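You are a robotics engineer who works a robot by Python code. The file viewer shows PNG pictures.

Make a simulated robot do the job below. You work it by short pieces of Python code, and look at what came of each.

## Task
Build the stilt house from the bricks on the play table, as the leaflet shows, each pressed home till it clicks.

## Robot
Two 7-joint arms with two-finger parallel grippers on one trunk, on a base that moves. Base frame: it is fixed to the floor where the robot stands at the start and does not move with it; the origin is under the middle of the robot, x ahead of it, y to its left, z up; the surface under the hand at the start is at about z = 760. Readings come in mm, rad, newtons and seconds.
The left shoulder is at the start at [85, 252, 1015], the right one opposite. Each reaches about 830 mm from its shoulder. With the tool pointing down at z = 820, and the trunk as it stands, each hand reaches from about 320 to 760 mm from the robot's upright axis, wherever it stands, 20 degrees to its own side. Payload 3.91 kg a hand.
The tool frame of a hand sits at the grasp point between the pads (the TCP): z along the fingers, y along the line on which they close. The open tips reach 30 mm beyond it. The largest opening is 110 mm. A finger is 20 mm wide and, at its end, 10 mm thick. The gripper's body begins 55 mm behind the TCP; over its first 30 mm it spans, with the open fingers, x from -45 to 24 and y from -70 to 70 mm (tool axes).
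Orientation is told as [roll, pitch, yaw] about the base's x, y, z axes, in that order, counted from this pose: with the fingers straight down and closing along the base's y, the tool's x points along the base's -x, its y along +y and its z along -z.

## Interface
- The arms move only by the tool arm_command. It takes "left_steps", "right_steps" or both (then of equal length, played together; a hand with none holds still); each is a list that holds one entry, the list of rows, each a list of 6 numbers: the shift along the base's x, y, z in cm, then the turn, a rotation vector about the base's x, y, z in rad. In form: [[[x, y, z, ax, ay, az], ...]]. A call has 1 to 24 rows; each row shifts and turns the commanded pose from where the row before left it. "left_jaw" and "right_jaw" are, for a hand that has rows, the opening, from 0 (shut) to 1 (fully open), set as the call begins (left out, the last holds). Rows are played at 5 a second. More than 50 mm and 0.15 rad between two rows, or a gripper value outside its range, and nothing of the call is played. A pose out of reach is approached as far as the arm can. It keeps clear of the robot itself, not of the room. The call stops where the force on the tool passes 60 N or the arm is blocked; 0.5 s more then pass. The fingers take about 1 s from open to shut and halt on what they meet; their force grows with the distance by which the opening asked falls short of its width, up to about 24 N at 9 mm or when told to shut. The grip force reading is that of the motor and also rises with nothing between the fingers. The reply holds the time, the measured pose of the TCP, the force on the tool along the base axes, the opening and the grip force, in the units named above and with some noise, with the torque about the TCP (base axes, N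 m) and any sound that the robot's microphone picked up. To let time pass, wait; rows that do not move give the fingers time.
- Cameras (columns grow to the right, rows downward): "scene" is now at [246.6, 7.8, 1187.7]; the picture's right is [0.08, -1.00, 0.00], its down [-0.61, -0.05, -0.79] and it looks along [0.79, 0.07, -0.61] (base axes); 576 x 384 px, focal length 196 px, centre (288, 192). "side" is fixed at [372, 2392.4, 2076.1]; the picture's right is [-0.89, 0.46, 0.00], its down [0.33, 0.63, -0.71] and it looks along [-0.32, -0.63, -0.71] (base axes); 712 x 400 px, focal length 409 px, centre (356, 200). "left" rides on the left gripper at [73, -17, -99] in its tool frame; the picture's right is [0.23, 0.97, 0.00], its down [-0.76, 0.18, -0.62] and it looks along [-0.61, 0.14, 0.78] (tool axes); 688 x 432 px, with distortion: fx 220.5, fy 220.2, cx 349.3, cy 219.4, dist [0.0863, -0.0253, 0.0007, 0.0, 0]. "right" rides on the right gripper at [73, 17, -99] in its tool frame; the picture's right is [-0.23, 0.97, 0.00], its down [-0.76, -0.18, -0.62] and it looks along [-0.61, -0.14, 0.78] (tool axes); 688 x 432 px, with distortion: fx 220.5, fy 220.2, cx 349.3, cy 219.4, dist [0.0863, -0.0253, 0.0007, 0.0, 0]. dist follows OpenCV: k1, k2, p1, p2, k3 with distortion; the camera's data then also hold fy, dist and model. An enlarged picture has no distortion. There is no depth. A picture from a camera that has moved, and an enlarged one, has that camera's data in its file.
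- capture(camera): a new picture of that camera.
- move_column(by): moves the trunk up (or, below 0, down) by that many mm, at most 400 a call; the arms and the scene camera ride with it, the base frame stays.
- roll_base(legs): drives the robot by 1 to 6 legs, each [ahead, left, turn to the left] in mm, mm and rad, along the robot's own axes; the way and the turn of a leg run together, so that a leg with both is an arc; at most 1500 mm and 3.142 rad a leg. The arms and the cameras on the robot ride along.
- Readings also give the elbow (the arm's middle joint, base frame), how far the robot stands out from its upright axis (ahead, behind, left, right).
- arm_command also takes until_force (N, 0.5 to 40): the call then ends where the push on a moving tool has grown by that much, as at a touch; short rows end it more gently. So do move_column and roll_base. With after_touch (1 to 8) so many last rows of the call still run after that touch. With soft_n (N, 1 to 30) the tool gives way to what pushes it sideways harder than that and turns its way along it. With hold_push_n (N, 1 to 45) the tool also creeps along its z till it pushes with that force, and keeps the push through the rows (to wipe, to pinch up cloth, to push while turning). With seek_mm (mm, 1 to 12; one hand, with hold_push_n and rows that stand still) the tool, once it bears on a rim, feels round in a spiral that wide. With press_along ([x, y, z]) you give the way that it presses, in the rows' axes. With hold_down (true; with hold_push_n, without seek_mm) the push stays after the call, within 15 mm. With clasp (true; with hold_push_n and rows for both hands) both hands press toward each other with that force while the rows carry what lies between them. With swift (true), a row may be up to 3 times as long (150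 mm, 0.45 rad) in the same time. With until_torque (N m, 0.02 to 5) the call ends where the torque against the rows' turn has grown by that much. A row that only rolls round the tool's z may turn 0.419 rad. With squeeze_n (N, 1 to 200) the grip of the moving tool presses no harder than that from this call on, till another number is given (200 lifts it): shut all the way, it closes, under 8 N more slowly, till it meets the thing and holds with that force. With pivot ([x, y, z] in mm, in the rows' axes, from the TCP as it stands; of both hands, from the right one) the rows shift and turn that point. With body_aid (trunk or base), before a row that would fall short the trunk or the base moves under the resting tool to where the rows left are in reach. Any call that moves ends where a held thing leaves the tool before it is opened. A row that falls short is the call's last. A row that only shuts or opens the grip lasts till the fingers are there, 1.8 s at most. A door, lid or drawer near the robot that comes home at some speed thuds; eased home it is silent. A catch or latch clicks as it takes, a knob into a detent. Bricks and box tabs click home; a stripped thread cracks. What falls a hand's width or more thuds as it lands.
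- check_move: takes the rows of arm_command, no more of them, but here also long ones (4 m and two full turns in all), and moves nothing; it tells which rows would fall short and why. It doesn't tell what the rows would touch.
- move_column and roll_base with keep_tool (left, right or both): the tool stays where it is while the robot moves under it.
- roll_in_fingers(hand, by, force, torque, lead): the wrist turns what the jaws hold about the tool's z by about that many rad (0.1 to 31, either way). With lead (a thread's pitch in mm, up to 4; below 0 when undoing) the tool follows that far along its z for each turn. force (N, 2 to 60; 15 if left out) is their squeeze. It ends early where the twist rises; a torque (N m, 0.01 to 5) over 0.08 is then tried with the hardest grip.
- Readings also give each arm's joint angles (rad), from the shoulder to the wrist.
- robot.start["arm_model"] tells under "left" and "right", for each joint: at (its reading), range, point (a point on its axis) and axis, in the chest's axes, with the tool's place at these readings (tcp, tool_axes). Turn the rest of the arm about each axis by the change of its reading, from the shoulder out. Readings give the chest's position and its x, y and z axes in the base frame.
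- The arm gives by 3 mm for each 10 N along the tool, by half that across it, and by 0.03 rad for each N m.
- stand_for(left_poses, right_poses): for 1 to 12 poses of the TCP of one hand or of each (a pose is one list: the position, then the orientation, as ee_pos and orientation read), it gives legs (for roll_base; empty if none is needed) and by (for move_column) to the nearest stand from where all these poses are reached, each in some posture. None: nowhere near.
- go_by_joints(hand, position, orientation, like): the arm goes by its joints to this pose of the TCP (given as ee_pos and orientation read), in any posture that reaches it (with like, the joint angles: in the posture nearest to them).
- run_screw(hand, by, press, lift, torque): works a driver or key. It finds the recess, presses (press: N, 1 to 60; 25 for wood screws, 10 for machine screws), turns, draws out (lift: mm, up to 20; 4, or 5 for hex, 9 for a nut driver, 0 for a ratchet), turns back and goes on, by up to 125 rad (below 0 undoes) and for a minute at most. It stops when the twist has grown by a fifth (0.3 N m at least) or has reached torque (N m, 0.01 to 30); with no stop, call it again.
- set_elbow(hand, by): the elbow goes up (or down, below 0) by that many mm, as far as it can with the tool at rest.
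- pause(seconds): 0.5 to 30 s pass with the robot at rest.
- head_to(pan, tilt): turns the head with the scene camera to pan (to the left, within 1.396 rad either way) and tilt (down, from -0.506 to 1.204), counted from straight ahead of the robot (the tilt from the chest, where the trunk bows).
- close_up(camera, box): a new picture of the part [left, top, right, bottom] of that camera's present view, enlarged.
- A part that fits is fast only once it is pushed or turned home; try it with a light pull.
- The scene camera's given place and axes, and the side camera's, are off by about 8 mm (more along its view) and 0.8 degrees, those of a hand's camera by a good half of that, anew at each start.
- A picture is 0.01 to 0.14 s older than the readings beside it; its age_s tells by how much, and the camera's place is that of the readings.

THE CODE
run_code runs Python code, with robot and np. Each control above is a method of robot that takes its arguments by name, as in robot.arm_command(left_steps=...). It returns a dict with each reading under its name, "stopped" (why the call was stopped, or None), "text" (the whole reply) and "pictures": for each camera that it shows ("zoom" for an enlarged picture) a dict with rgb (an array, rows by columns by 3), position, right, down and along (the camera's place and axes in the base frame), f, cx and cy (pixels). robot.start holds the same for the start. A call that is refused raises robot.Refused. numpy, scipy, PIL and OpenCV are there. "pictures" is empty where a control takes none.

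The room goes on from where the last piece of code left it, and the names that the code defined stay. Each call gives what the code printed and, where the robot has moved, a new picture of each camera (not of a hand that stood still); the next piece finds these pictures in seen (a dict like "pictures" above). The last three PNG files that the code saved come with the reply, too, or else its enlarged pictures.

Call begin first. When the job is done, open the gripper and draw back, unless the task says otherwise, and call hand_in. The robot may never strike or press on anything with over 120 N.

Request:
begin()

```text
The code runs in /workdir/runs/start0.
time: 0.0
left_ee_pos: [383.1, 432.4, 1014.9]
left_orientation: [0.0, -0.001, 0.0]
left_force: [0.2, 0.1, 1.4]
left_moment: [0.02, -0.01, -0.01]
left_gripper_width: 110.0
left_finger_force: 0.1
left_joint angles: [0.667, 1.967, 0.283, 1.997, 2.075, -1.695, 0.504]
left_elbow: [105.5, 555.9, 1153.6]
right_ee_pos: [363.4, -39.7, 1061.8]
right_orientation: [0.002, 0.0, 0.0]
right_force: [-0.2, -0.3, 0.6]
right_moment: [-0.04, -0.01, 0.0]
right_gripper_width: 109.9
right_finger_force: 0.0
right_joint angles: [2.424, 0.26, -1.058, 1.901, -1.124, 2.011, -1.335]
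right_elbow: [399.8, -311.4, 1110.6]
trunk travel left (down, up): [-275.0, 239.0]
robot x, y, heading: [1.6, 1.0, 0.004]
stands out: [469.0, 319.0, 634.0, 379.0]
chest position: [68.7, 1.1, 1027.8]
chest axes: [[0.82, 0.0, -0.5723], [0.0, 1.0, 0.0], [0.5723, 0.0, 0.82]]
head pan, tilt: [0.082, 0.653]
at 0 s; pictures: scene, right, left, side
```

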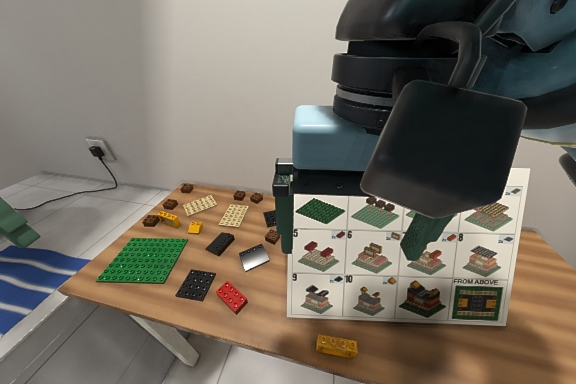

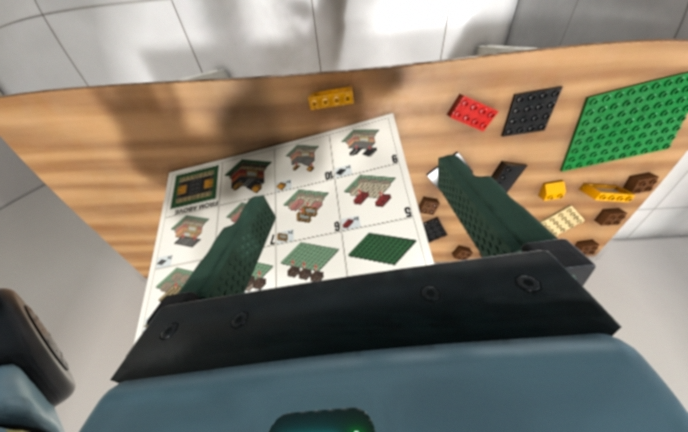

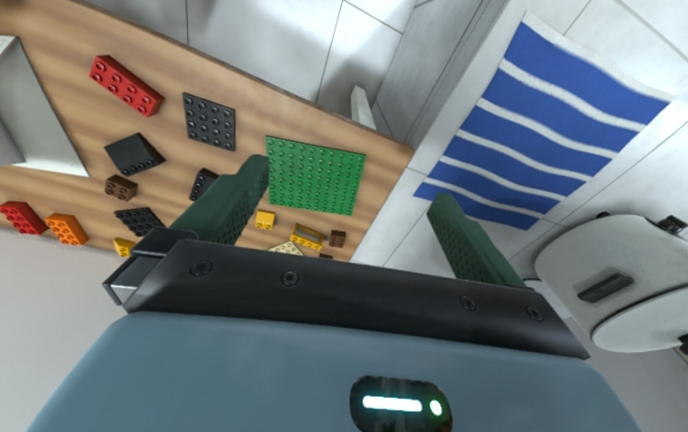

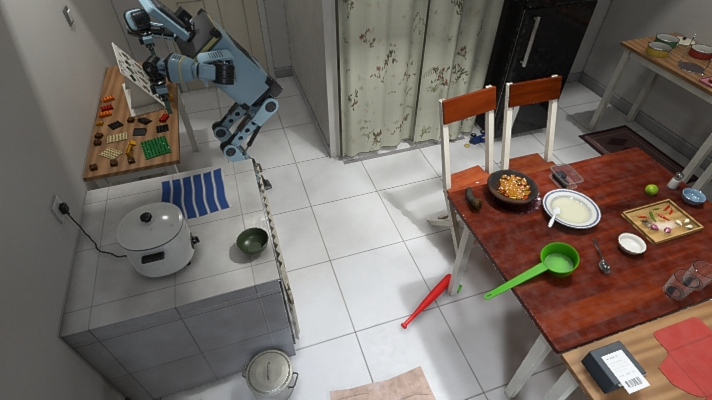

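```python
print(robot.start.keys())
for k,v in robot.start['pictures'].items():
    print(k,{a:(b if a!='rgb' else b.shape) for a,b in v.items()})
print(robot.start['arm_model'])
r=robot.close_up(camera='scene',box=[280,160,540,333])
r=robot.close_up(camera='scene',box=[80,170,290,320])
r=robot.close_up(camera='side',box=[60,20,220,200])
```

```text
dict_keys(['stopped', 'text', 'time', 'left_ee_pos', 'left_orientation', 'left_force', 'left_moment', 'left_gripper_width', 'left_finger_force', 'left_joint angles', 'left_elbow', 'right_ee_pos', 'right_orientation', 'right_force', 'right_moment', 'right_gripper_width', 'right_finger_force', 'right_joint angles', 'right_elbow', 'trunk travel left (down, up)', 'robot x, y, heading', 'stands out', 'chest position', 'chest axes', 'head pan, tilt', 'pictures', 'arm_model'])
scene {'position': array([ 246.6,    7.8, 1187.7]), 'right': array([ 0.082 , -0.9966,  0.    ]), 'down': array([-0.6052, -0.0498, -0.7945]), 'along': array([ 0.7919,  0.0652, -0.6072]), 'f': 195.6, 'cx': 288.0, 'cy': 192.0, 'age_s': 0.032, 'rgb': (384, 576, 3)}
right {'position': array([ 288. ,  -23.4, 1160. ]), 'right': array([0.2284, 0.9736, 0.0011]), 'down': array([ 0.7612, -0.1793,  0.6232]), 'along': array([ 0.6069, -0.1415, -0.7821]), 'f': 220.5, 'cx': 349.3, 'cy': 219.4, 'fy': 220.2, 'dist': array([ 0.0863, -0.0253,  0.0007,  0.    ,  0.    ]), 'model': 'radial', 'age_s': 0.047, 'rgb': (432, 688, 3)}
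left {'position': array([ 310.1,  414.8, 1114.2]), 'right': array([-2.293e-01,  9.734e-01, -4.000e-04]), 'down': array([0.7615, 0.1796, 0.6229]), 'along': array([ 0.6064,  0.1425, -0.7823]), 'f': 220.5, 'cx': 349.3, 'cy': 219.4, 'fy': 220.2, 'dist': array([ 0.0863, -0.0253,  0.0007,  0.    ,  0.    ]), 'model': 'radial', 'age_s': 0.036, 'rgb': (432, 688, 3)}
side {'position': array([ 372. , 2392.4, 2076.1]), 'right': array([-0.8884,  0.459 ,  0.    ]), 'down': array([ 0.3251,  0.6293, -0.7059]), 'along': array([-0.324 , -0.6272, -0.7083]), 'f': 409.3, 'cx': 356.0, 'cy': 200.0, 'age_s': 0.066, 'rgb': (400, 712, 3)}
{'left': {'at': [0.66724, 1.96716, 0.28222, 1.99735, 2.07589, -1.69506, 0.50492], 'range': [[-1.15192, 2.96706], [-0.40143, 2.56563], [-2.56563, 2.56563], [0.03491, 2.51327], [-2.86234, 2.86234], [-2.00713, 2.00713], [-3.00197, 3.00197]], 'point': [[20.0, 182.0, 0.0], [20.0, 252.0, 0.0], [-3.9, 344.1, 30.3], [-41.7, 555.8, 124.8], [22.2, 532.5, 201.9], [156.1, 432.3, 327.1], [187.6, 432.3, 282.0]], 'axis': [[0.0, -1.0, 0.0], [0.7855, 0.0, 0.6188], [0.2389, -0.9224, -0.3033], [0.767, 0.3708, -0.5236], [-0.641, 0.4795, -0.5994], [-0.3964, -0.8755, -0.2765], [-0.5728, 0.0004, 0.8197]], 'slides': [False, False, False, False, False, False, False], 'tcp': [264.9, 432.2, 171.4], 'tool_axes': [[-0.8197, -0.0006, -0.5728], [-0.0003, 1.0, -0.0007], [0.5728, -0.0004, -0.8197]]}, 'right': {'at': [2.42339, 0.25936, -1.05802, 1.90031, -1.12399, 2.00992, -1.33605], 'range': [[-1.15192, 2.96706], [-0.40143, 2.56563], [-2.56563, 2.56563], [0.03491, 2.51327], [-2.86234, 2.86234], [-2.00713, 2.00713], [-3.00197, 3.00197]], 'point': [[20.0, -182.0, 0.0], [20.0, -252.0, 0.0], [83.5, -277.6, 72.7], [225.0, -312.1, 257.0], [200.0, -224.7, 304.9], [113.0, -40.9, 352.8], [144.5, -40.8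, 307.7]], 'axis': [[0.0, -1.0, 0.0], [0.753, 0.0, -0.658], [0.636, -0.2565, 0.7278], [-0.739, -0.4742, 0.4786], [-0.4162, 0.8799, 0.2292], [-0.7971, -0.2318, -0.5576], [0.5729, 0.0013, -0.8196]], 'slides': [False, False, False, False, False, False, False], 'tcp': [221.9, -40.6, 197.1], 'tool_axes': [[-0.8196, 0.0008, -0.5729], [0.0, 1.0, 0.0015], [0.5729, 0.0013, -0.8196]]}}
at 0 s; pictures: 002_zoom.png, 003_zoom.png, 004_zoom.png
```

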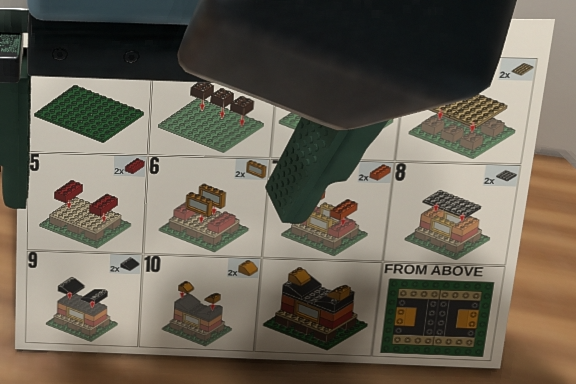

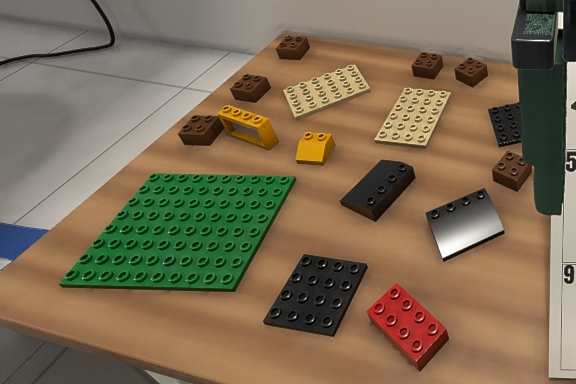

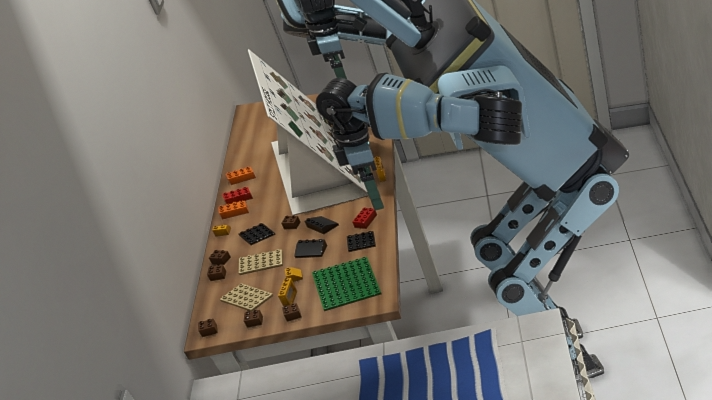

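```python
import time, cv2
from PIL import Image
from scipy.spatial.transform import Rotation as Rot
np.set_printoptions(precision=2,suppress=True,linewidth=160)
def ray(p,u,v):
    if 'dist' in p:
        K=np.array([[p['f'],0,p['cx']],[0,p['fy'],p['cy']],[0,0,1]])
        x,y=cv2.undistortPoints(np.array([[[u,v]]],float),K,np.array(p['dist'],float))[0,0]
    else:
        x=(u-p['cx'])/p['f'];y=(v-p['cy'])/p.get('fy',p['f'])
    d=np.array(p['along'])+x*np.array(p['right'])+y*np.array(p['down'])
    return d/np.linalg.norm(d)
def onz(p,u,v,z):
    d=ray(p,u,v);o=np.array(p['position']);return o+d*(z-o[2])/d[2]
def proj(p,P):
    P=np.atleast_2d(np.array(P,float))-p['position']
    z=P@p['along'];x=P@p['right']/z;y=P@p['down']/z
    if 'dist' in p:
        k1,k2,p1,p2,k3=p['dist'];r2=x*x+y*y;s=1+k1*r2+k2*r2*r2+k3*r2**3
        x,y=x*s+2*p1*x*y+p2*(r2+2*x*x),y*s+p1*(r2+2*y*y)+2*p2*x*y
    return np.c_[x*p['f']+p['cx'],y*p.get('fy',p['f'])+p['cy']]
S=robot.start['pictures']
for n,uv in dict(bl=(287,318),br=(507,326),corner=(58,289),far=(181,181),g1=(96,281),g2=(163,283),g3=(187,239),g4=(132,238),win=(336,350)).items():
    print(n,onz(S['scene'],*uv,760))
print(robot.check_move(right_steps=[[[-4,-30,2,0,0,0]]])['text'])
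```

```text
bl [400.11  22.41 760.  ]
br [ 420.84 -395.11  760.  ]
corner [415.49 525.71 760.  ]
far [840.48 474.02 760.  ]
g1 [439.12 458.5  760.  ]
g2 [447.11 305.06 760.  ]
g3 [570.35 312.1  760.  ]
g4 [561.26 464.74 760.  ]
win [357.26 -67.4  760.  ]
right hand would fall short: row 1 (row 1: joint 1, 6 at its end (1 is at the shoulder); short by 22.0 mm and 0.0 rad; another posture of the arm reaches the last pose; with body_aid the robot looks for a place from which the rows are in reach)
at 0 s; pictures: scene, side
```

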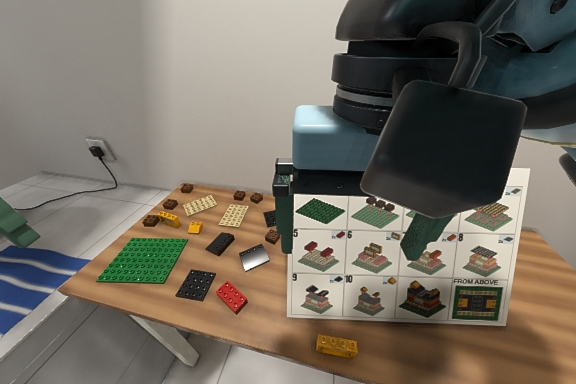

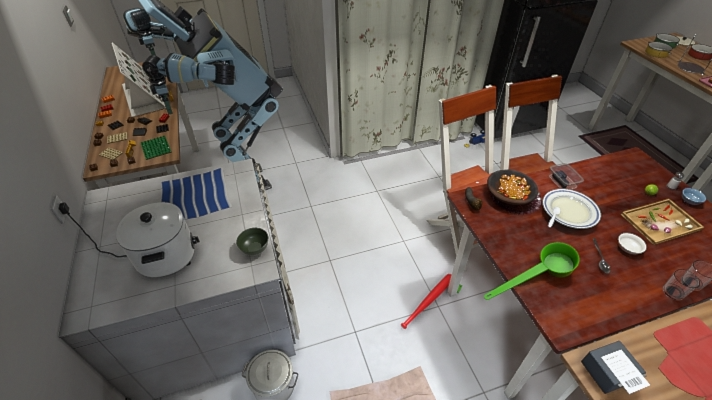

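```python
for d in ([0,-30,2],[0,-40,2],[-2,-42,0],[-6,-42,0],[0,-20,0]):
    n=10
    print(d,robot.check_move(right_steps=[[[d[0]/n,d[1]/n,d[2]/n,0,0,0]]*n])['text'])
```

```text
[0, -30, 2] right hand would fall short: row 10 (row 10: joint 1, 6 at its end (1 is at the shoulder); short by 6.0 mm and 0.0 rad; another posture of the arm reaches the last pose; with body_aid the robot looks for a place from which the rows are in reach)
[0, -40, 2] right hand would fall short: row 8, 9, 10 (row 8: joint 1, 6 at its end (1 is at the shoulder); short by 20.0 mm and 0.0 rad; another posture of the arm reaches the last pose; with body_aid the robot looks for a place from which the rows are in reach)
[-2, -42, 0] right hand would fall short: row 8, 9, 10 (row 8: joint 1, 6 at its end (1 is at the shoulder); short by 26.0 mm and 0.0 rad; another posture of the arm reaches the last pose; with body_aid the robot looks for a place from which the rows are in reach)
[-6, -42, 0] right hand would fall short: row 8, 9, 10 (row 8: joint 1, 6 at its end (1 is at the shoulder); short by 41.0 mm and 0.0 rad; another posture of the arm reaches the last pose; with body_aid the robot looks for a place from which the rows are in reach)
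[0, -20, 0] every row is in reach
at 0 s; pictures: scene, side
```

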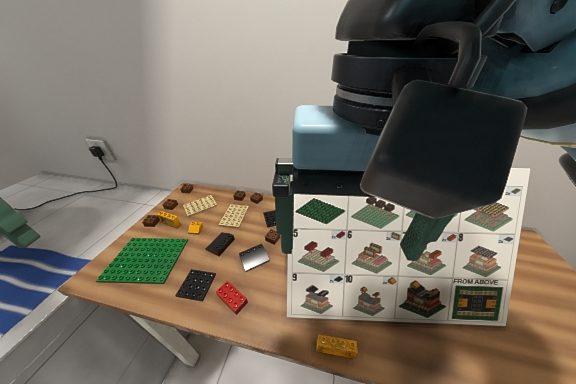

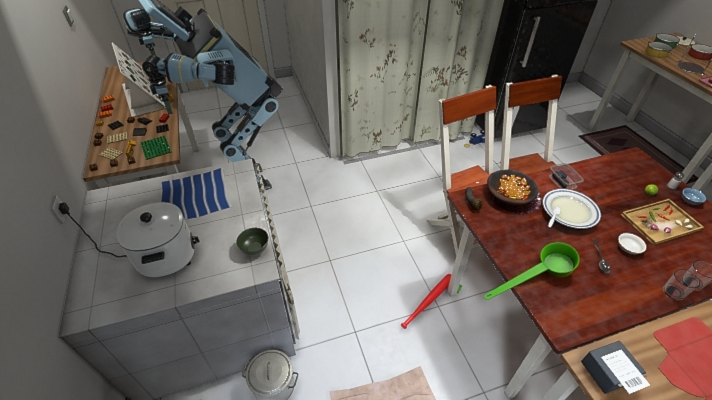

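```python
n=10;d=[0,-28,0]
r=robot.arm_command(right_steps=[[[d[0]/n,d[1]/n,d[2]/n,0,0,0]]*n])
print(r['text'])
```

```text
time: 2.5
left_ee_pos: [383.2, 432.5, 1015.1]
left_orientation: [0.0, -0.003, 0.0]
left_force: [0.3, 0.1, -0.1]
left_moment: [0.0, 0.0, -0.02]
left_gripper_width: 110.0
left_finger_force: 0.0
left_joint angles: [0.672, 1.969, 0.284, 1.995, 2.08, -1.7, 0.504]
left_elbow: [106.3, 555.5, 1152.8]
right_ee_pos: [363.3, -322.4, 1061.5]
right_orientation: [0.004, 0.0, 0.0]
right_force: [-0.5, -0.7, -0.3]
right_moment: [0.01, -0.02, 0.0]
right_gripper_width: 109.9
right_finger_force: 0.0
right_joint angles: [2.752, 1.175, -1.408, 2.096, -0.986, 2.021, -2.063]
right_elbow: [216.0, -546.8, 1099.3]
right joints allow a turn about the tool's z of: [5.061, -0.873]
trunk travel left (down, up): [-275.0, 239.0]
robot x, y, heading: [1.6, 1.0, 0.004]
stands out: [434.0, 319.0, 633.0, 618.0]
chest position: [69.2, 0.2, 1023.7]
chest axes: [[0.8188, 0.0001, -0.574], [-0.0001, 1.0, 0.0], [0.574, 0.0, 0.8188]]
head pan, tilt: [0.082, 0.653]
at 2 s; pictures: scene, right, side
```

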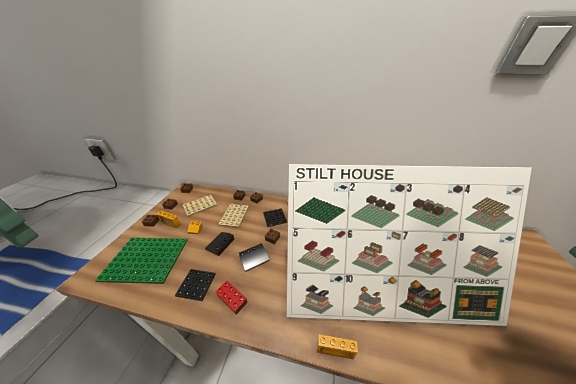

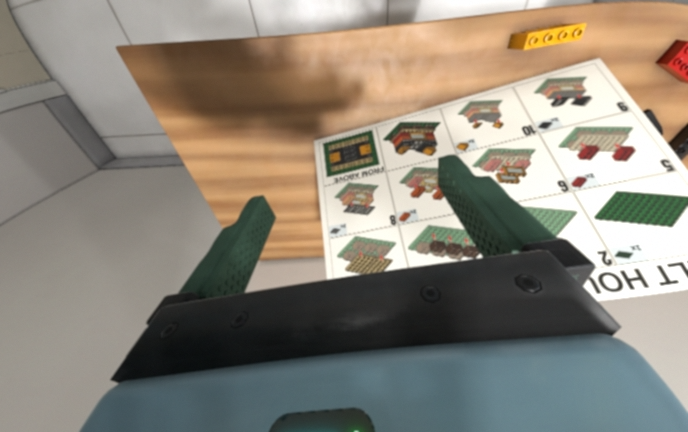

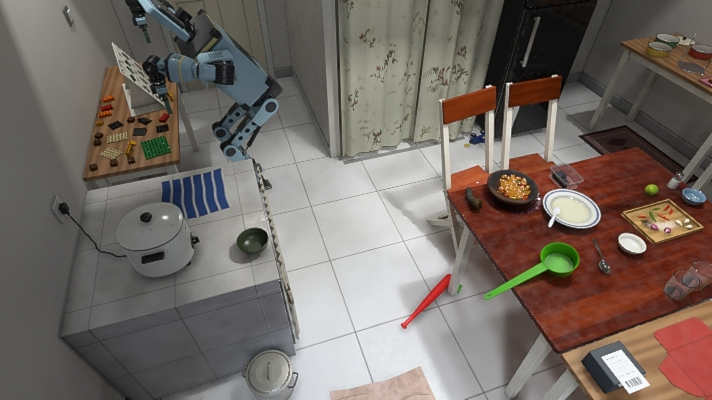

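```python
def zoom(cam,box):
    return robot.close_up(camera=cam,box=list(map(float,box)))['pictures']['zoom']
def save(img,name,s=1):
    im=Image.fromarray(np.ascontiguousarray(img).astype(np.uint8))
    if s!=1: im=im.resize((int(im.width*s),int(im.height*s)),Image.LANCZOS)
    im.save(name)
def panel(cx,cy,w=84):
    h=w*384/576
    return zoom('scene',[cx-w/2,cy-h/2,cx+w/2,cy+h/2])
P={}
cs=[(319,205),(376,206),(433,207),(490,208),(318,252),(373,253),(428,254),(484,256),(316,295),(370,297),(424,299),(479,300)]
for i,c in enumerate(cs): P[i+1]=panel(*c,w=78)
for j in range(3):
    a=[P[j*4+i+1]['rgb'] for i in range(4)]
    save(np.vstack([np.hstack(a[:2]),np.hstack(a[2:])]),f'leaf{j}.png',1.4)
```

```text
at 2 s; pictures: leaf0.png, leaf1.png, leaf2.png
```

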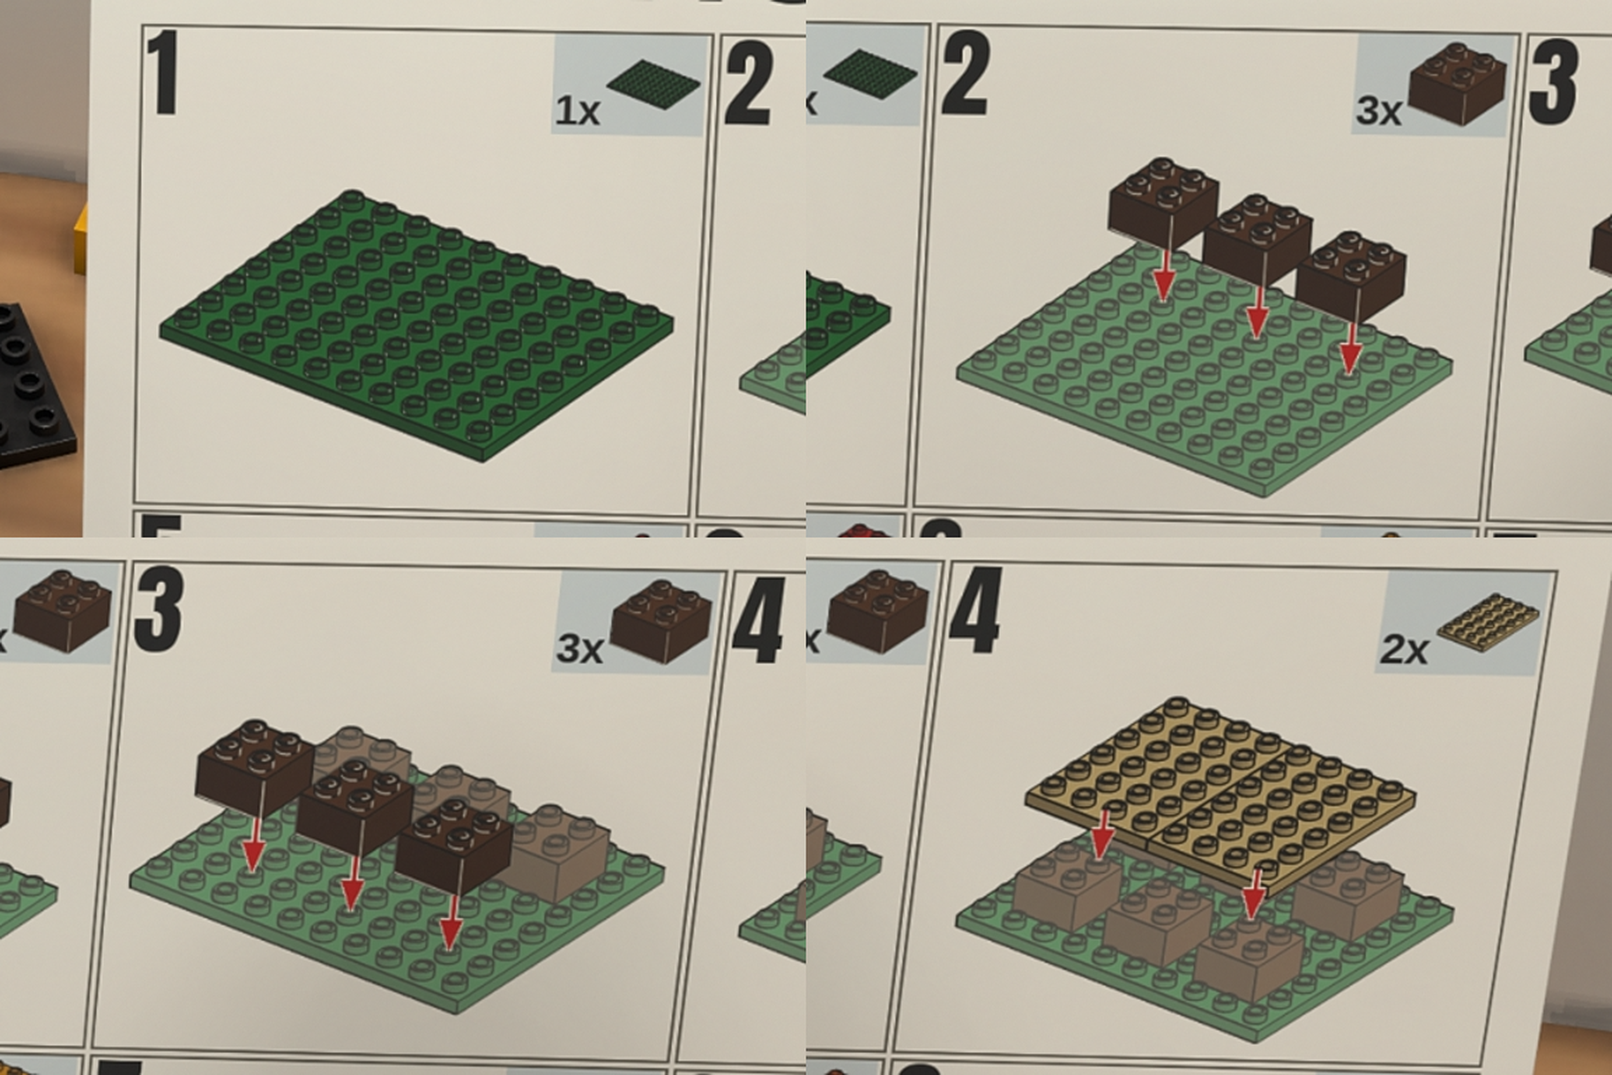

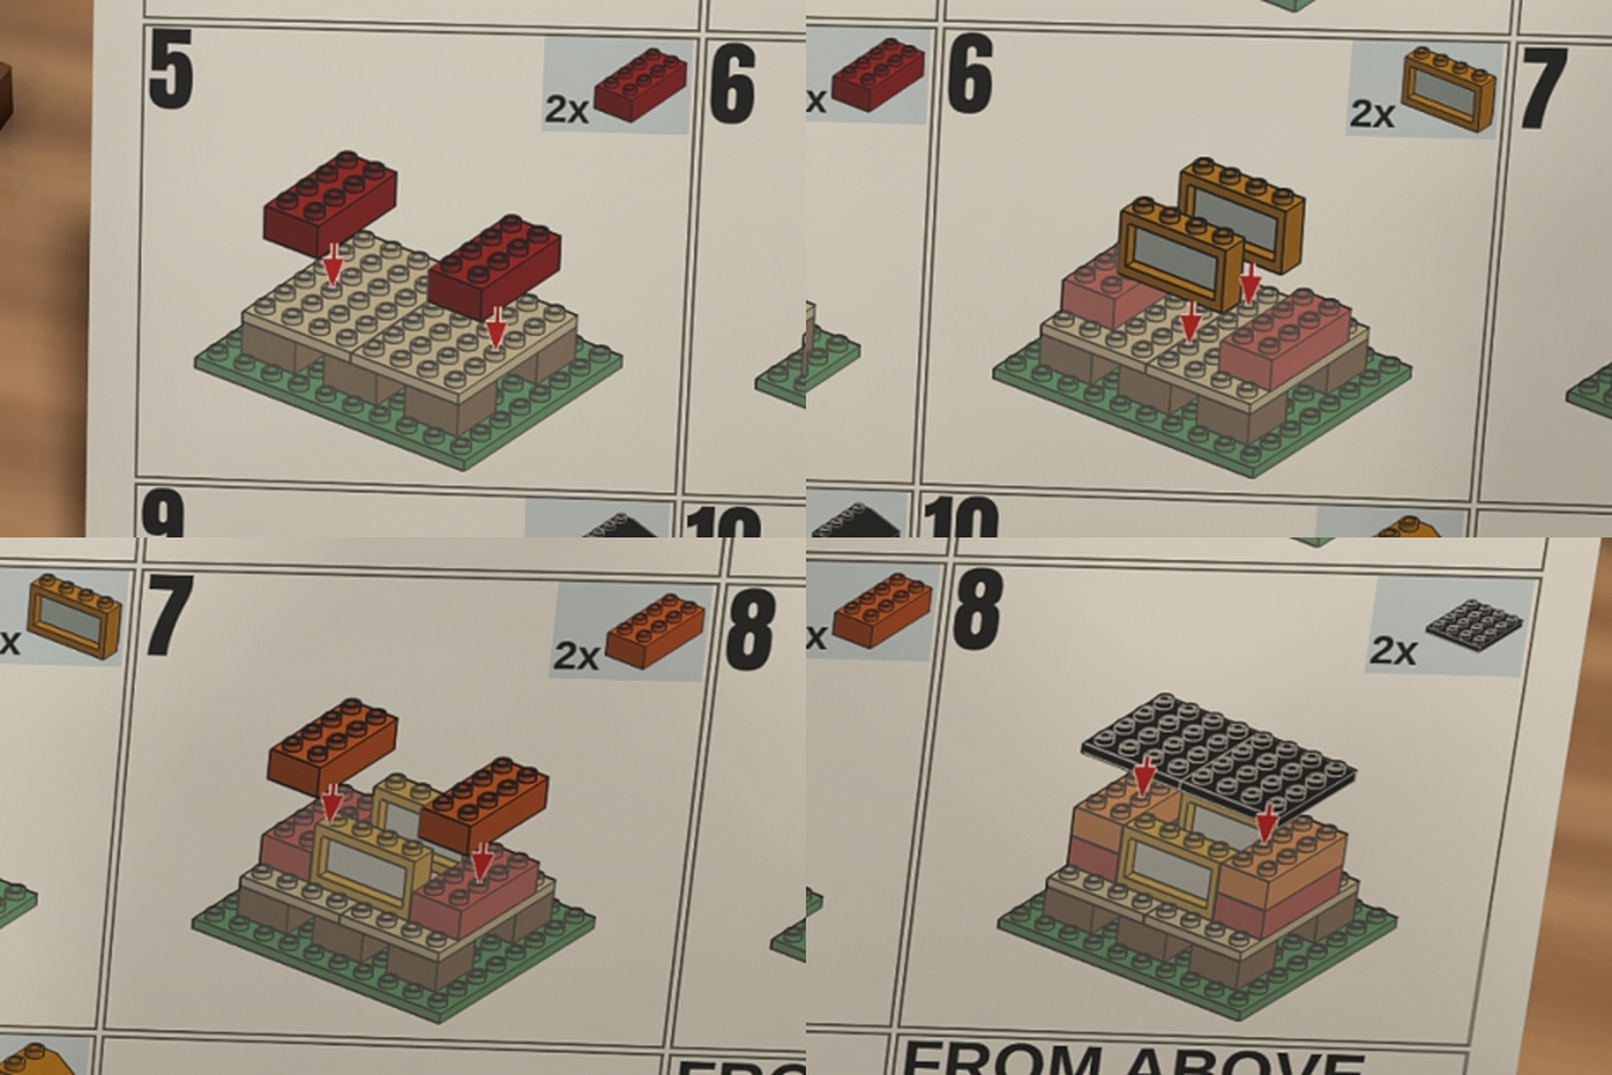

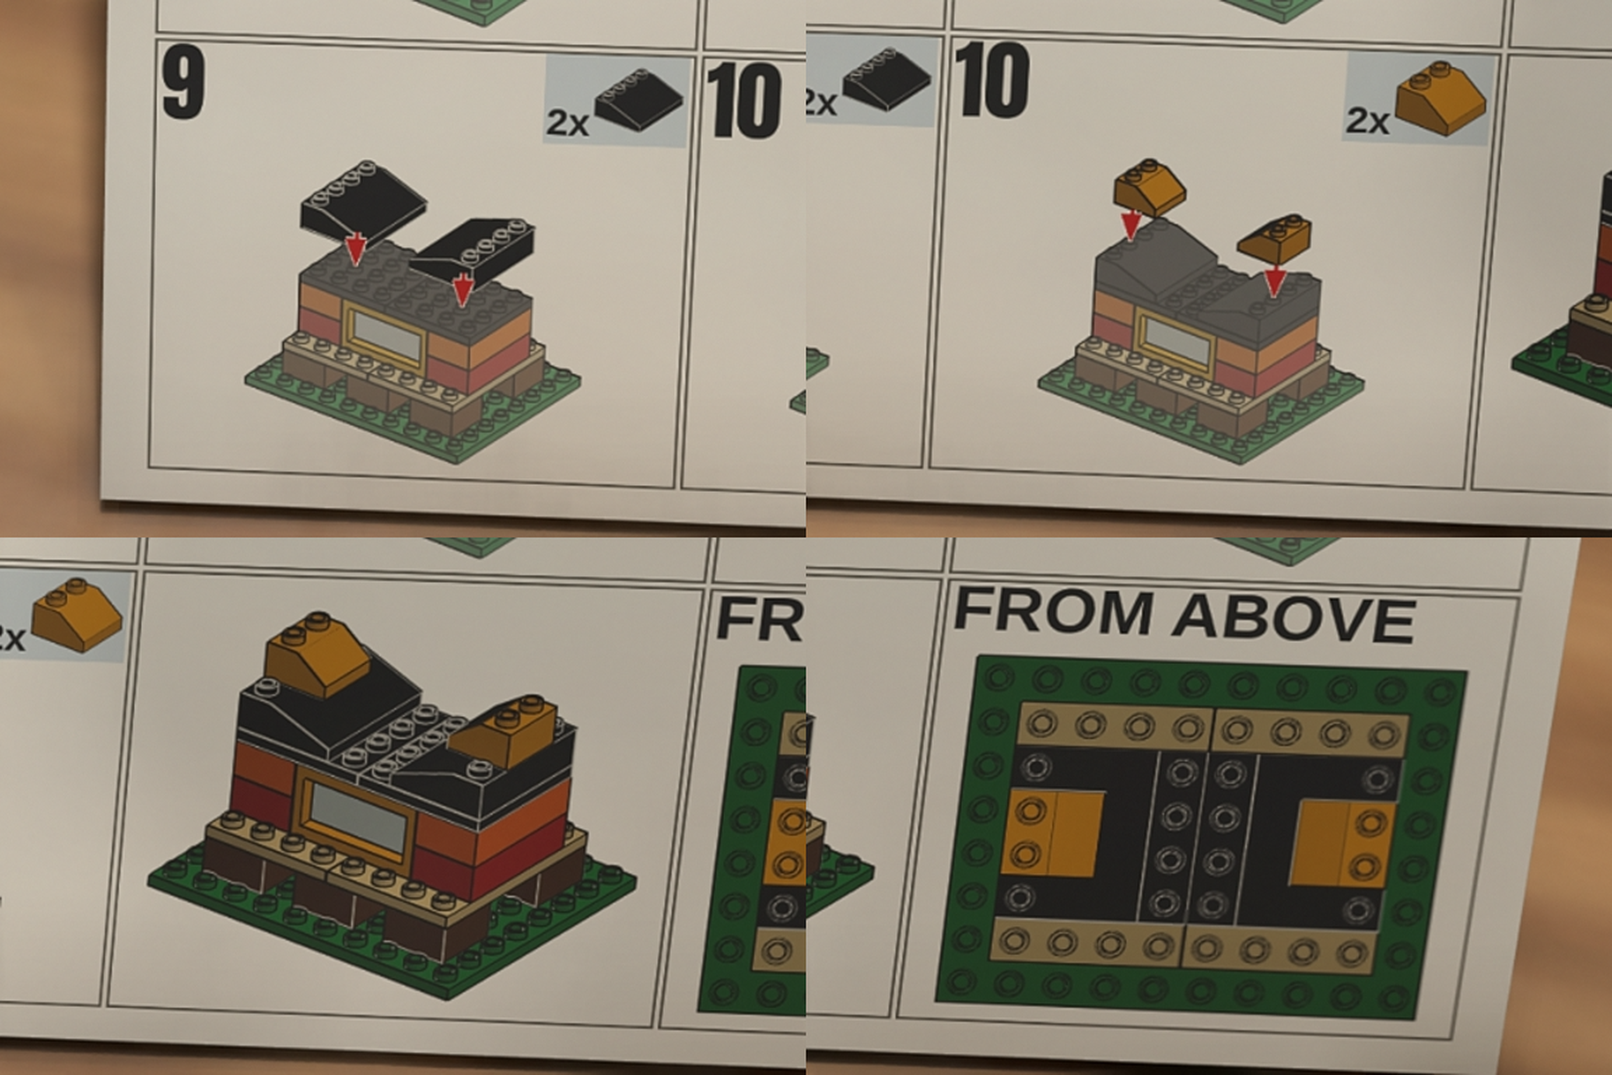

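```python
R0=np.diag([-1.,1,-1])
def Rof(o): return Rot.from_euler('xyz',o).as_matrix()@R0
def oof(R): return Rot.from_matrix(R@R0.T).as_euler('xyz')
last=r
z=zoom('side',[70,85,190,175]); save(z['rgb'],'a.png',1.5)
z=zoom('side',[150,60,330,200]); save(z['rgb'],'b.png',1.2)
r=robot.head_to(pan=0.5,tilt=1.1); last=r
```

```text
at 4 s; pictures: scene, side, a.png, b.png
```

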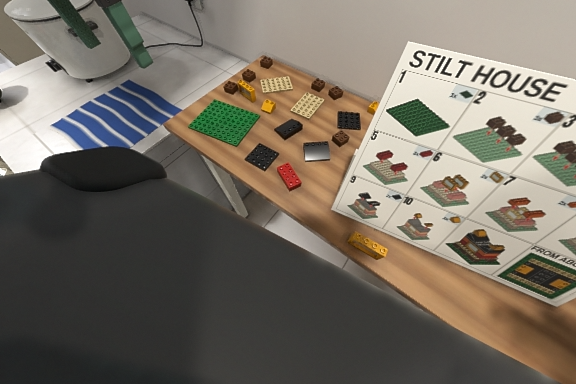

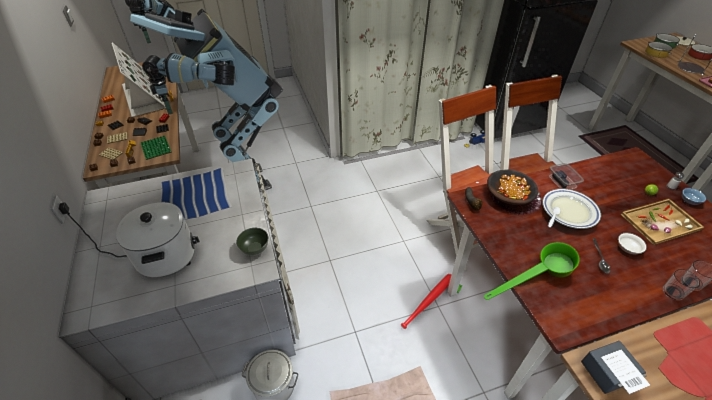

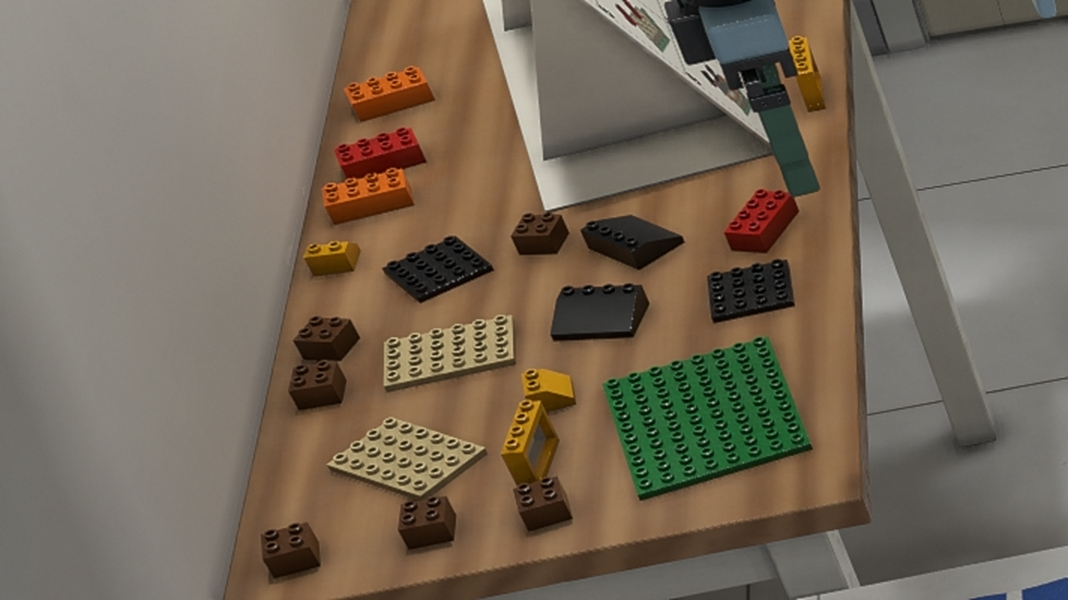

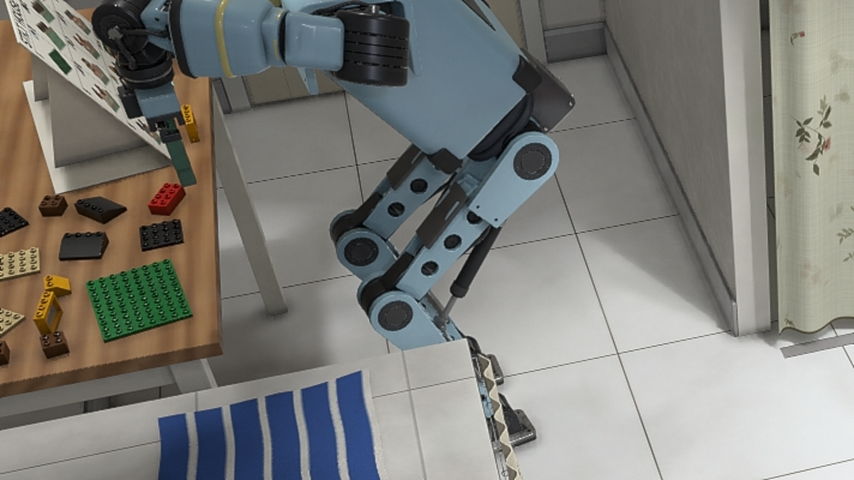

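```python
z=zoom('side',[70,85,190,175])
pts=dict(or1=(389,84,779),red2=(379,143,779),or2=(367,185,779),ys2=(331,252,779),brA=(326,331,779),brB=(317,376,779),brC=(290,540,779),brD=(426,512,779),brE=(541,494,779),brF=(540,225,779),
 bp2=(438,266,766),bp1=(750,287,766),tan1=(449,350,766),tan2=(406,455,766),bs1=(600,308,770),bs2=(632,240,770),red1=(761,211,779),win1=(524,427,798),ys1=(548,386,772),win2=(803,58,798),green=(707,412,766),
 tc_front=(867,498,760),tfront2=(851,20,760),tback1=(226,595,760),tback2=(351,5,760),tleft=(330,588,760),st1=(548,209,760),st2=(770,153,760),st3=(485,3,760))
rough={}
for k,(u,v,h) in pts.items():
    rough[k]=onz(z,u/1.5,v/1.5,h);print(k,rough[k])
sc=seen['scene'];sd=seen['side']
def tri(obs):
    A=np.zeros((3,3));b=np.zeros(3)
    for p,u,v in obs:
        d=ray(p,u,v);M=np.eye(3)-np.outer(d,d);A+=M;b+=M@p['position']
    return np.linalg.solve(A,b)
print('leaflet top-left',tri([(sc,410,41),(sd,130,60)]), tri([(sc,410,41),(S['scene'],289,164)]))
print('towel',tri([(sc,183,113),(sd,221,168)]),tri([(sc,183,113),(sd,162,181)]))
r=robot.head_to(pan=0.5,tilt=0.65); last=r
```

```text
or1 [ 694.92 -199.41  779.  ]
red2 [710.3  -98.81 779.  ]
or2 [724.43 -32.46 779.  ]
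ys2 [758.25  61.8  779.  ]
brA [769.03 179.61 779.  ]
brB [779.13 240.96 779.  ]
brC [809.11 447.9  779.  ]
brD [717.9  459.12 779.  ]
brE [639.92 475.91 779.  ]
brF [600.32  99.19 779.  ]
bp2 [684.6  101.21 766.  ]
bp1 [459.52 251.06 766.  ]
tan1 [687.31 230.42 766.  ]
tan2 [728.99 359.42 766.  ]
bs1 [572.16 232.11 770.  ]
bs2 [536.04 142.17 770.  ]
red1 [432.64 162.47 779.  ]
win1 [638.33 413.51 798.  ]
ys1 [621.32 326.55 772.  ]
win2 [358.59 -39.23 798.  ]
green [516.32 409.25 766.  ]
tc_front [425.72 565.86 760.  ]
tfront2 [ 306.44 -161.06  760.  ]
tback1 [860.3 465.5 760. ]
tback2 [ 720.37 -405.84  760.  ]
tleft [792.67 491.79 760.  ]
st1 [594.83  43.05 760.  ]
st2 [411.64  39.62 760.  ]
st3 [ 607.7  -351.78  760.  ]
leaflet top-left [ 485.93   26.74 1051.82] [597.94  33.53 989.7 ]
towel [365.97 572.45 700.58] [528.37 601.19 684.98]
at 5 s; pictures: scene, side, 031_zoom.png
```

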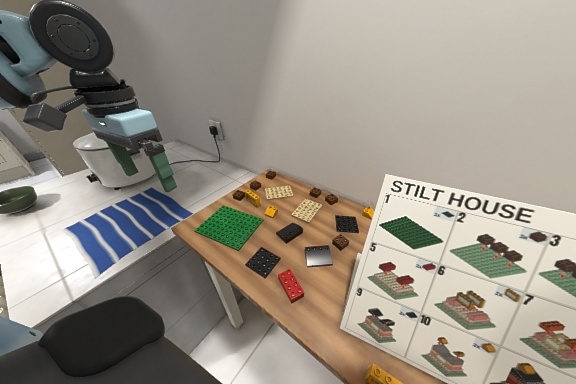

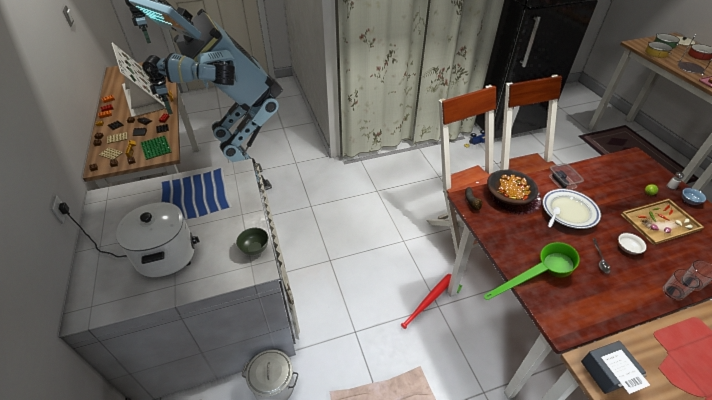

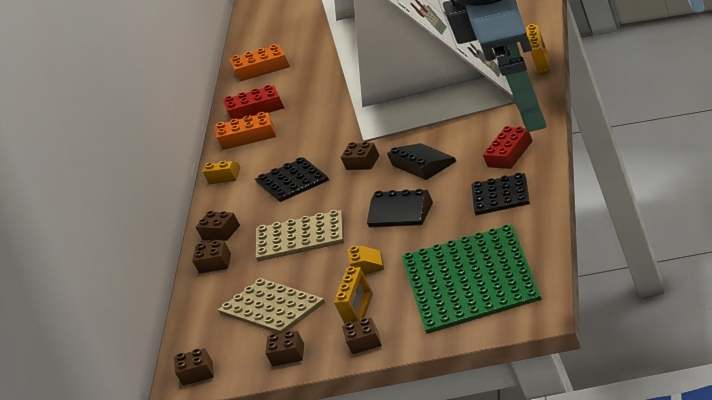

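```python
def upd(r):
    global last
    last=r; return r
def pose(h,r=None):
    r=r or last
    return np.array(r[h+'_ee_pos'],float),Rof(r[h+'_orientation'])
def Ryaw(y): return Rof([0,0,y])
def rows_to(h,pos,R=None,step=25,astep=0.1,nmin=1):
    p,Rc=pose(h)
    d=np.array(pos,float)-p
    w=np.zeros(3) if R is None else Rot.from_matrix(R@Rc.T).as_rotvec()
    n=int(max(nmin,np.ceil(np.linalg.norm(d)/step),np.ceil(np.linalg.norm(w)/astep)))
    return [list(map(float,np.r_[d/10/n,w/n]))]*n
def brief(r,h='left'):
    ex=[l for l in r['text'].split('\n') if not any(l.startswith(s) for s in ('time','left_','right_','trunk','robot x','stands','chest','head pan','left joints allow','right joints allow'))]
    print(h,'p',np.array(r[h+'_ee_pos']),'o',r[h+'_orientation'],'F',r[h+'_force'],'w',r[h+'_gripper_width'],'gf',r[h+'_finger_force'],'stop',r['stopped'],ex if ex else '')
def cmd(h,rows,jaw=None,**kw):
    a={h+'_steps':[rows]}
    if jaw is not None: a[h+'_jaw']=float(jaw)
    return upd(robot.arm_command(**a,**kw))
def move(h,pos,R=None,jaw=None,step=25,astep=0.1,check=True,quiet=False,**kw):
    rows=rows_to(h,pos,R,step,astep)
    while rows:
        part=rows[:24];rows=rows[24:]
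        if check:
            t=robot.check_move(**{h+'_steps':[part]})['text']
            if 'every row is in reach' not in t: raise RuntimeError(t)
        r=cmd(h,part,jaw,**kw)
        if r['stopped']: 
            brief(r,h); return r
    if not quiet: brief(r,h)
    return r
r=move('left',[490,390,900],Ryaw(0))
print(r['text'])
c=robot.capture(camera='left');print(c.keys())
p=c['pictures']['left'];print(proj(p,[[510,390,766]]))
```

```text
left p [489.9 390.3 900.9] o [0.0, -0.001, 0.0] F [-0.2, 0.0, 0.1] w 110.0 gf 0.0 stop None 
time: 7.0
left_ee_pos: [489.9, 390.3, 900.9]
left_orientation: [0.0, -0.001, 0.0]
left_force: [-0.2, 0.0, 0.1]
left_moment: [0.02, 0.01, 0.0]
left_gripper_width: 110.0
left_finger_force: 0.0
left_joint angles: [0.052, 2.215, 0.436, 1.843, 2.053, -1.243, 0.506]
left_elbow: [220.6, 509.7, 1179.7]
right_ee_pos: [363.4, -321.9, 1061.6]
right_orientation: [0.002, 0.0, 0.0]
right_force: [-0.5, 0.4, -0.1]
right_moment: [-0.04, 0.01, 0.0]
right_gripper_width: 109.9
right_finger_force: 0.1
right_joint angles: [2.751, 1.173, -1.408, 2.098, -0.988, 2.021, -2.059]
right_elbow: [215.6, -548.2, 1101.5]
left joints allow a turn about the tool's z of: [3.491, -2.618]
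trunk travel left (down, up): [-275.0, 239.0]
robot x, y, heading: [1.6, 1.0, 0.004]
stands out: [541.0, 319.0, 591.0, 617.0]
chest position: [69.2, 0.2, 1023.7]
chest axes: [[0.8189, 0.0001, -0.574], [-0.0001, 1.0, 0.0], [0.574, 0.0, 0.8189]]
head pan, tilt: [0.499, 0.649]
dict_keys(['stopped', 'text', 'taken', 'pictures'])
[[345.29 154.23]]
at 7 s; pictures: scene, left, side
```

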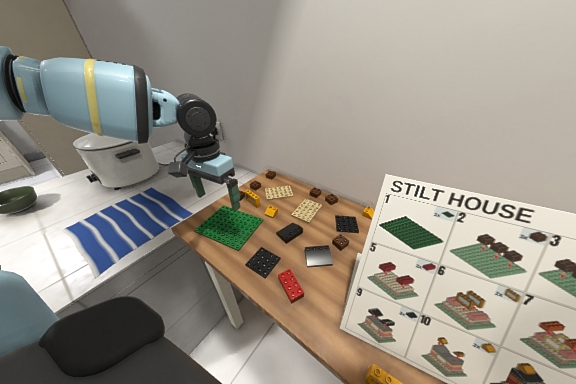

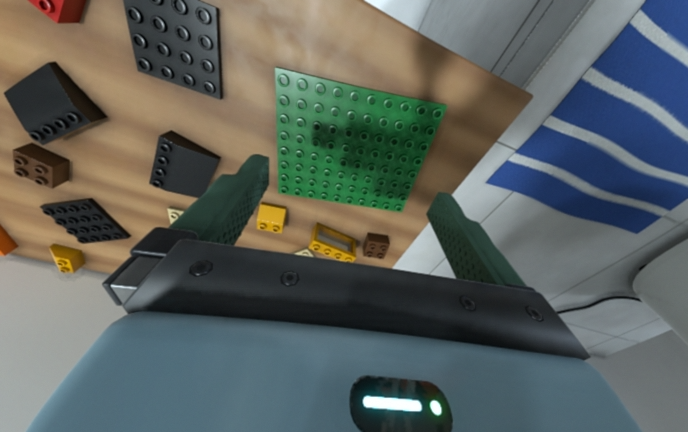

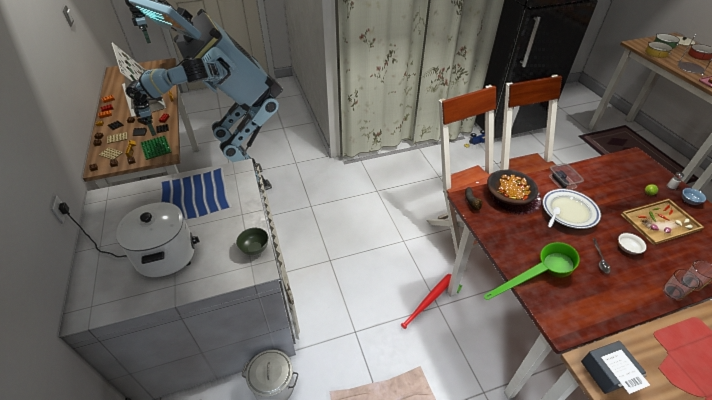

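```python
z=zoom('left',[220,55,490,225]); print({a:(b if a!='rgb' else b.shape) for a,b in z.items()})
print({a:(b if a!='rgb' else b.shape) for a,b in p.items()})
save(z['rgb'],'a.png',1.6)
z2=zoom('left',[265,60,380,132]); print({a:(b if a!='rgb' else b.shape) for a,b in z2.items()})
save(z2['rgb'],'b.png',1.6)
print(repr(z['right'].tolist()),z['position'].tolist(),last['left_ee_pos'],last['left_orientation'])
rr=robot.close_up(camera='left',box=[265,60,380,132]);print(rr['text'],rr['taken'] if 'taken' in rr else None)
```

```text
{'position': array([416.7, 373.1, 998.6]), 'right': array([-0.23,  0.97, -0.  ]), 'down': array([0.76, 0.18, 0.62]), 'along': array([ 0.61,  0.14, -0.78]), 'f': 577.5, 'cx': 330.0, 'cy': 417.1, 'age_s': 0.018, 'rgb': (433, 688, 3)}
{'position': array([416.7, 373.1, 998.6]), 'right': array([-0.23,  0.97, -0.  ]), 'down': array([0.76, 0.18, 0.62]), 'along': array([ 0.61,  0.14, -0.78]), 'f': 220.5, 'cx': 349.3, 'cy': 219.4, 'fy': 220.2, 'dist': array([ 0.09, -0.03,  0.  ,  0.  ,  0.  ]), 'model': 'radial', 'age_s': 0.018, 'rgb': (432, 688, 3)}
{'position': array([416.7, 373.1, 998.6]), 'right': array([-0.23,  0.97, -0.  ]), 'down': array([0.76, 0.18, 0.62]), 'along': array([ 0.61,  0.14, -0.78]), 'f': 1345.4, 'cx': 503.0, 'cy': 948.0, 'age_s': 0.018, 'rgb': (433, 688, 3)}
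[-0.227, 0.9739, -0.0016] [416.7, 373.1, 998.6] [489.9, 390.3, 900.9] [0.0, -0.001, 0.0]
6.10 times; it has an f, cx and cy of its own None
at 7 s; pictures: a.png, b.png
```

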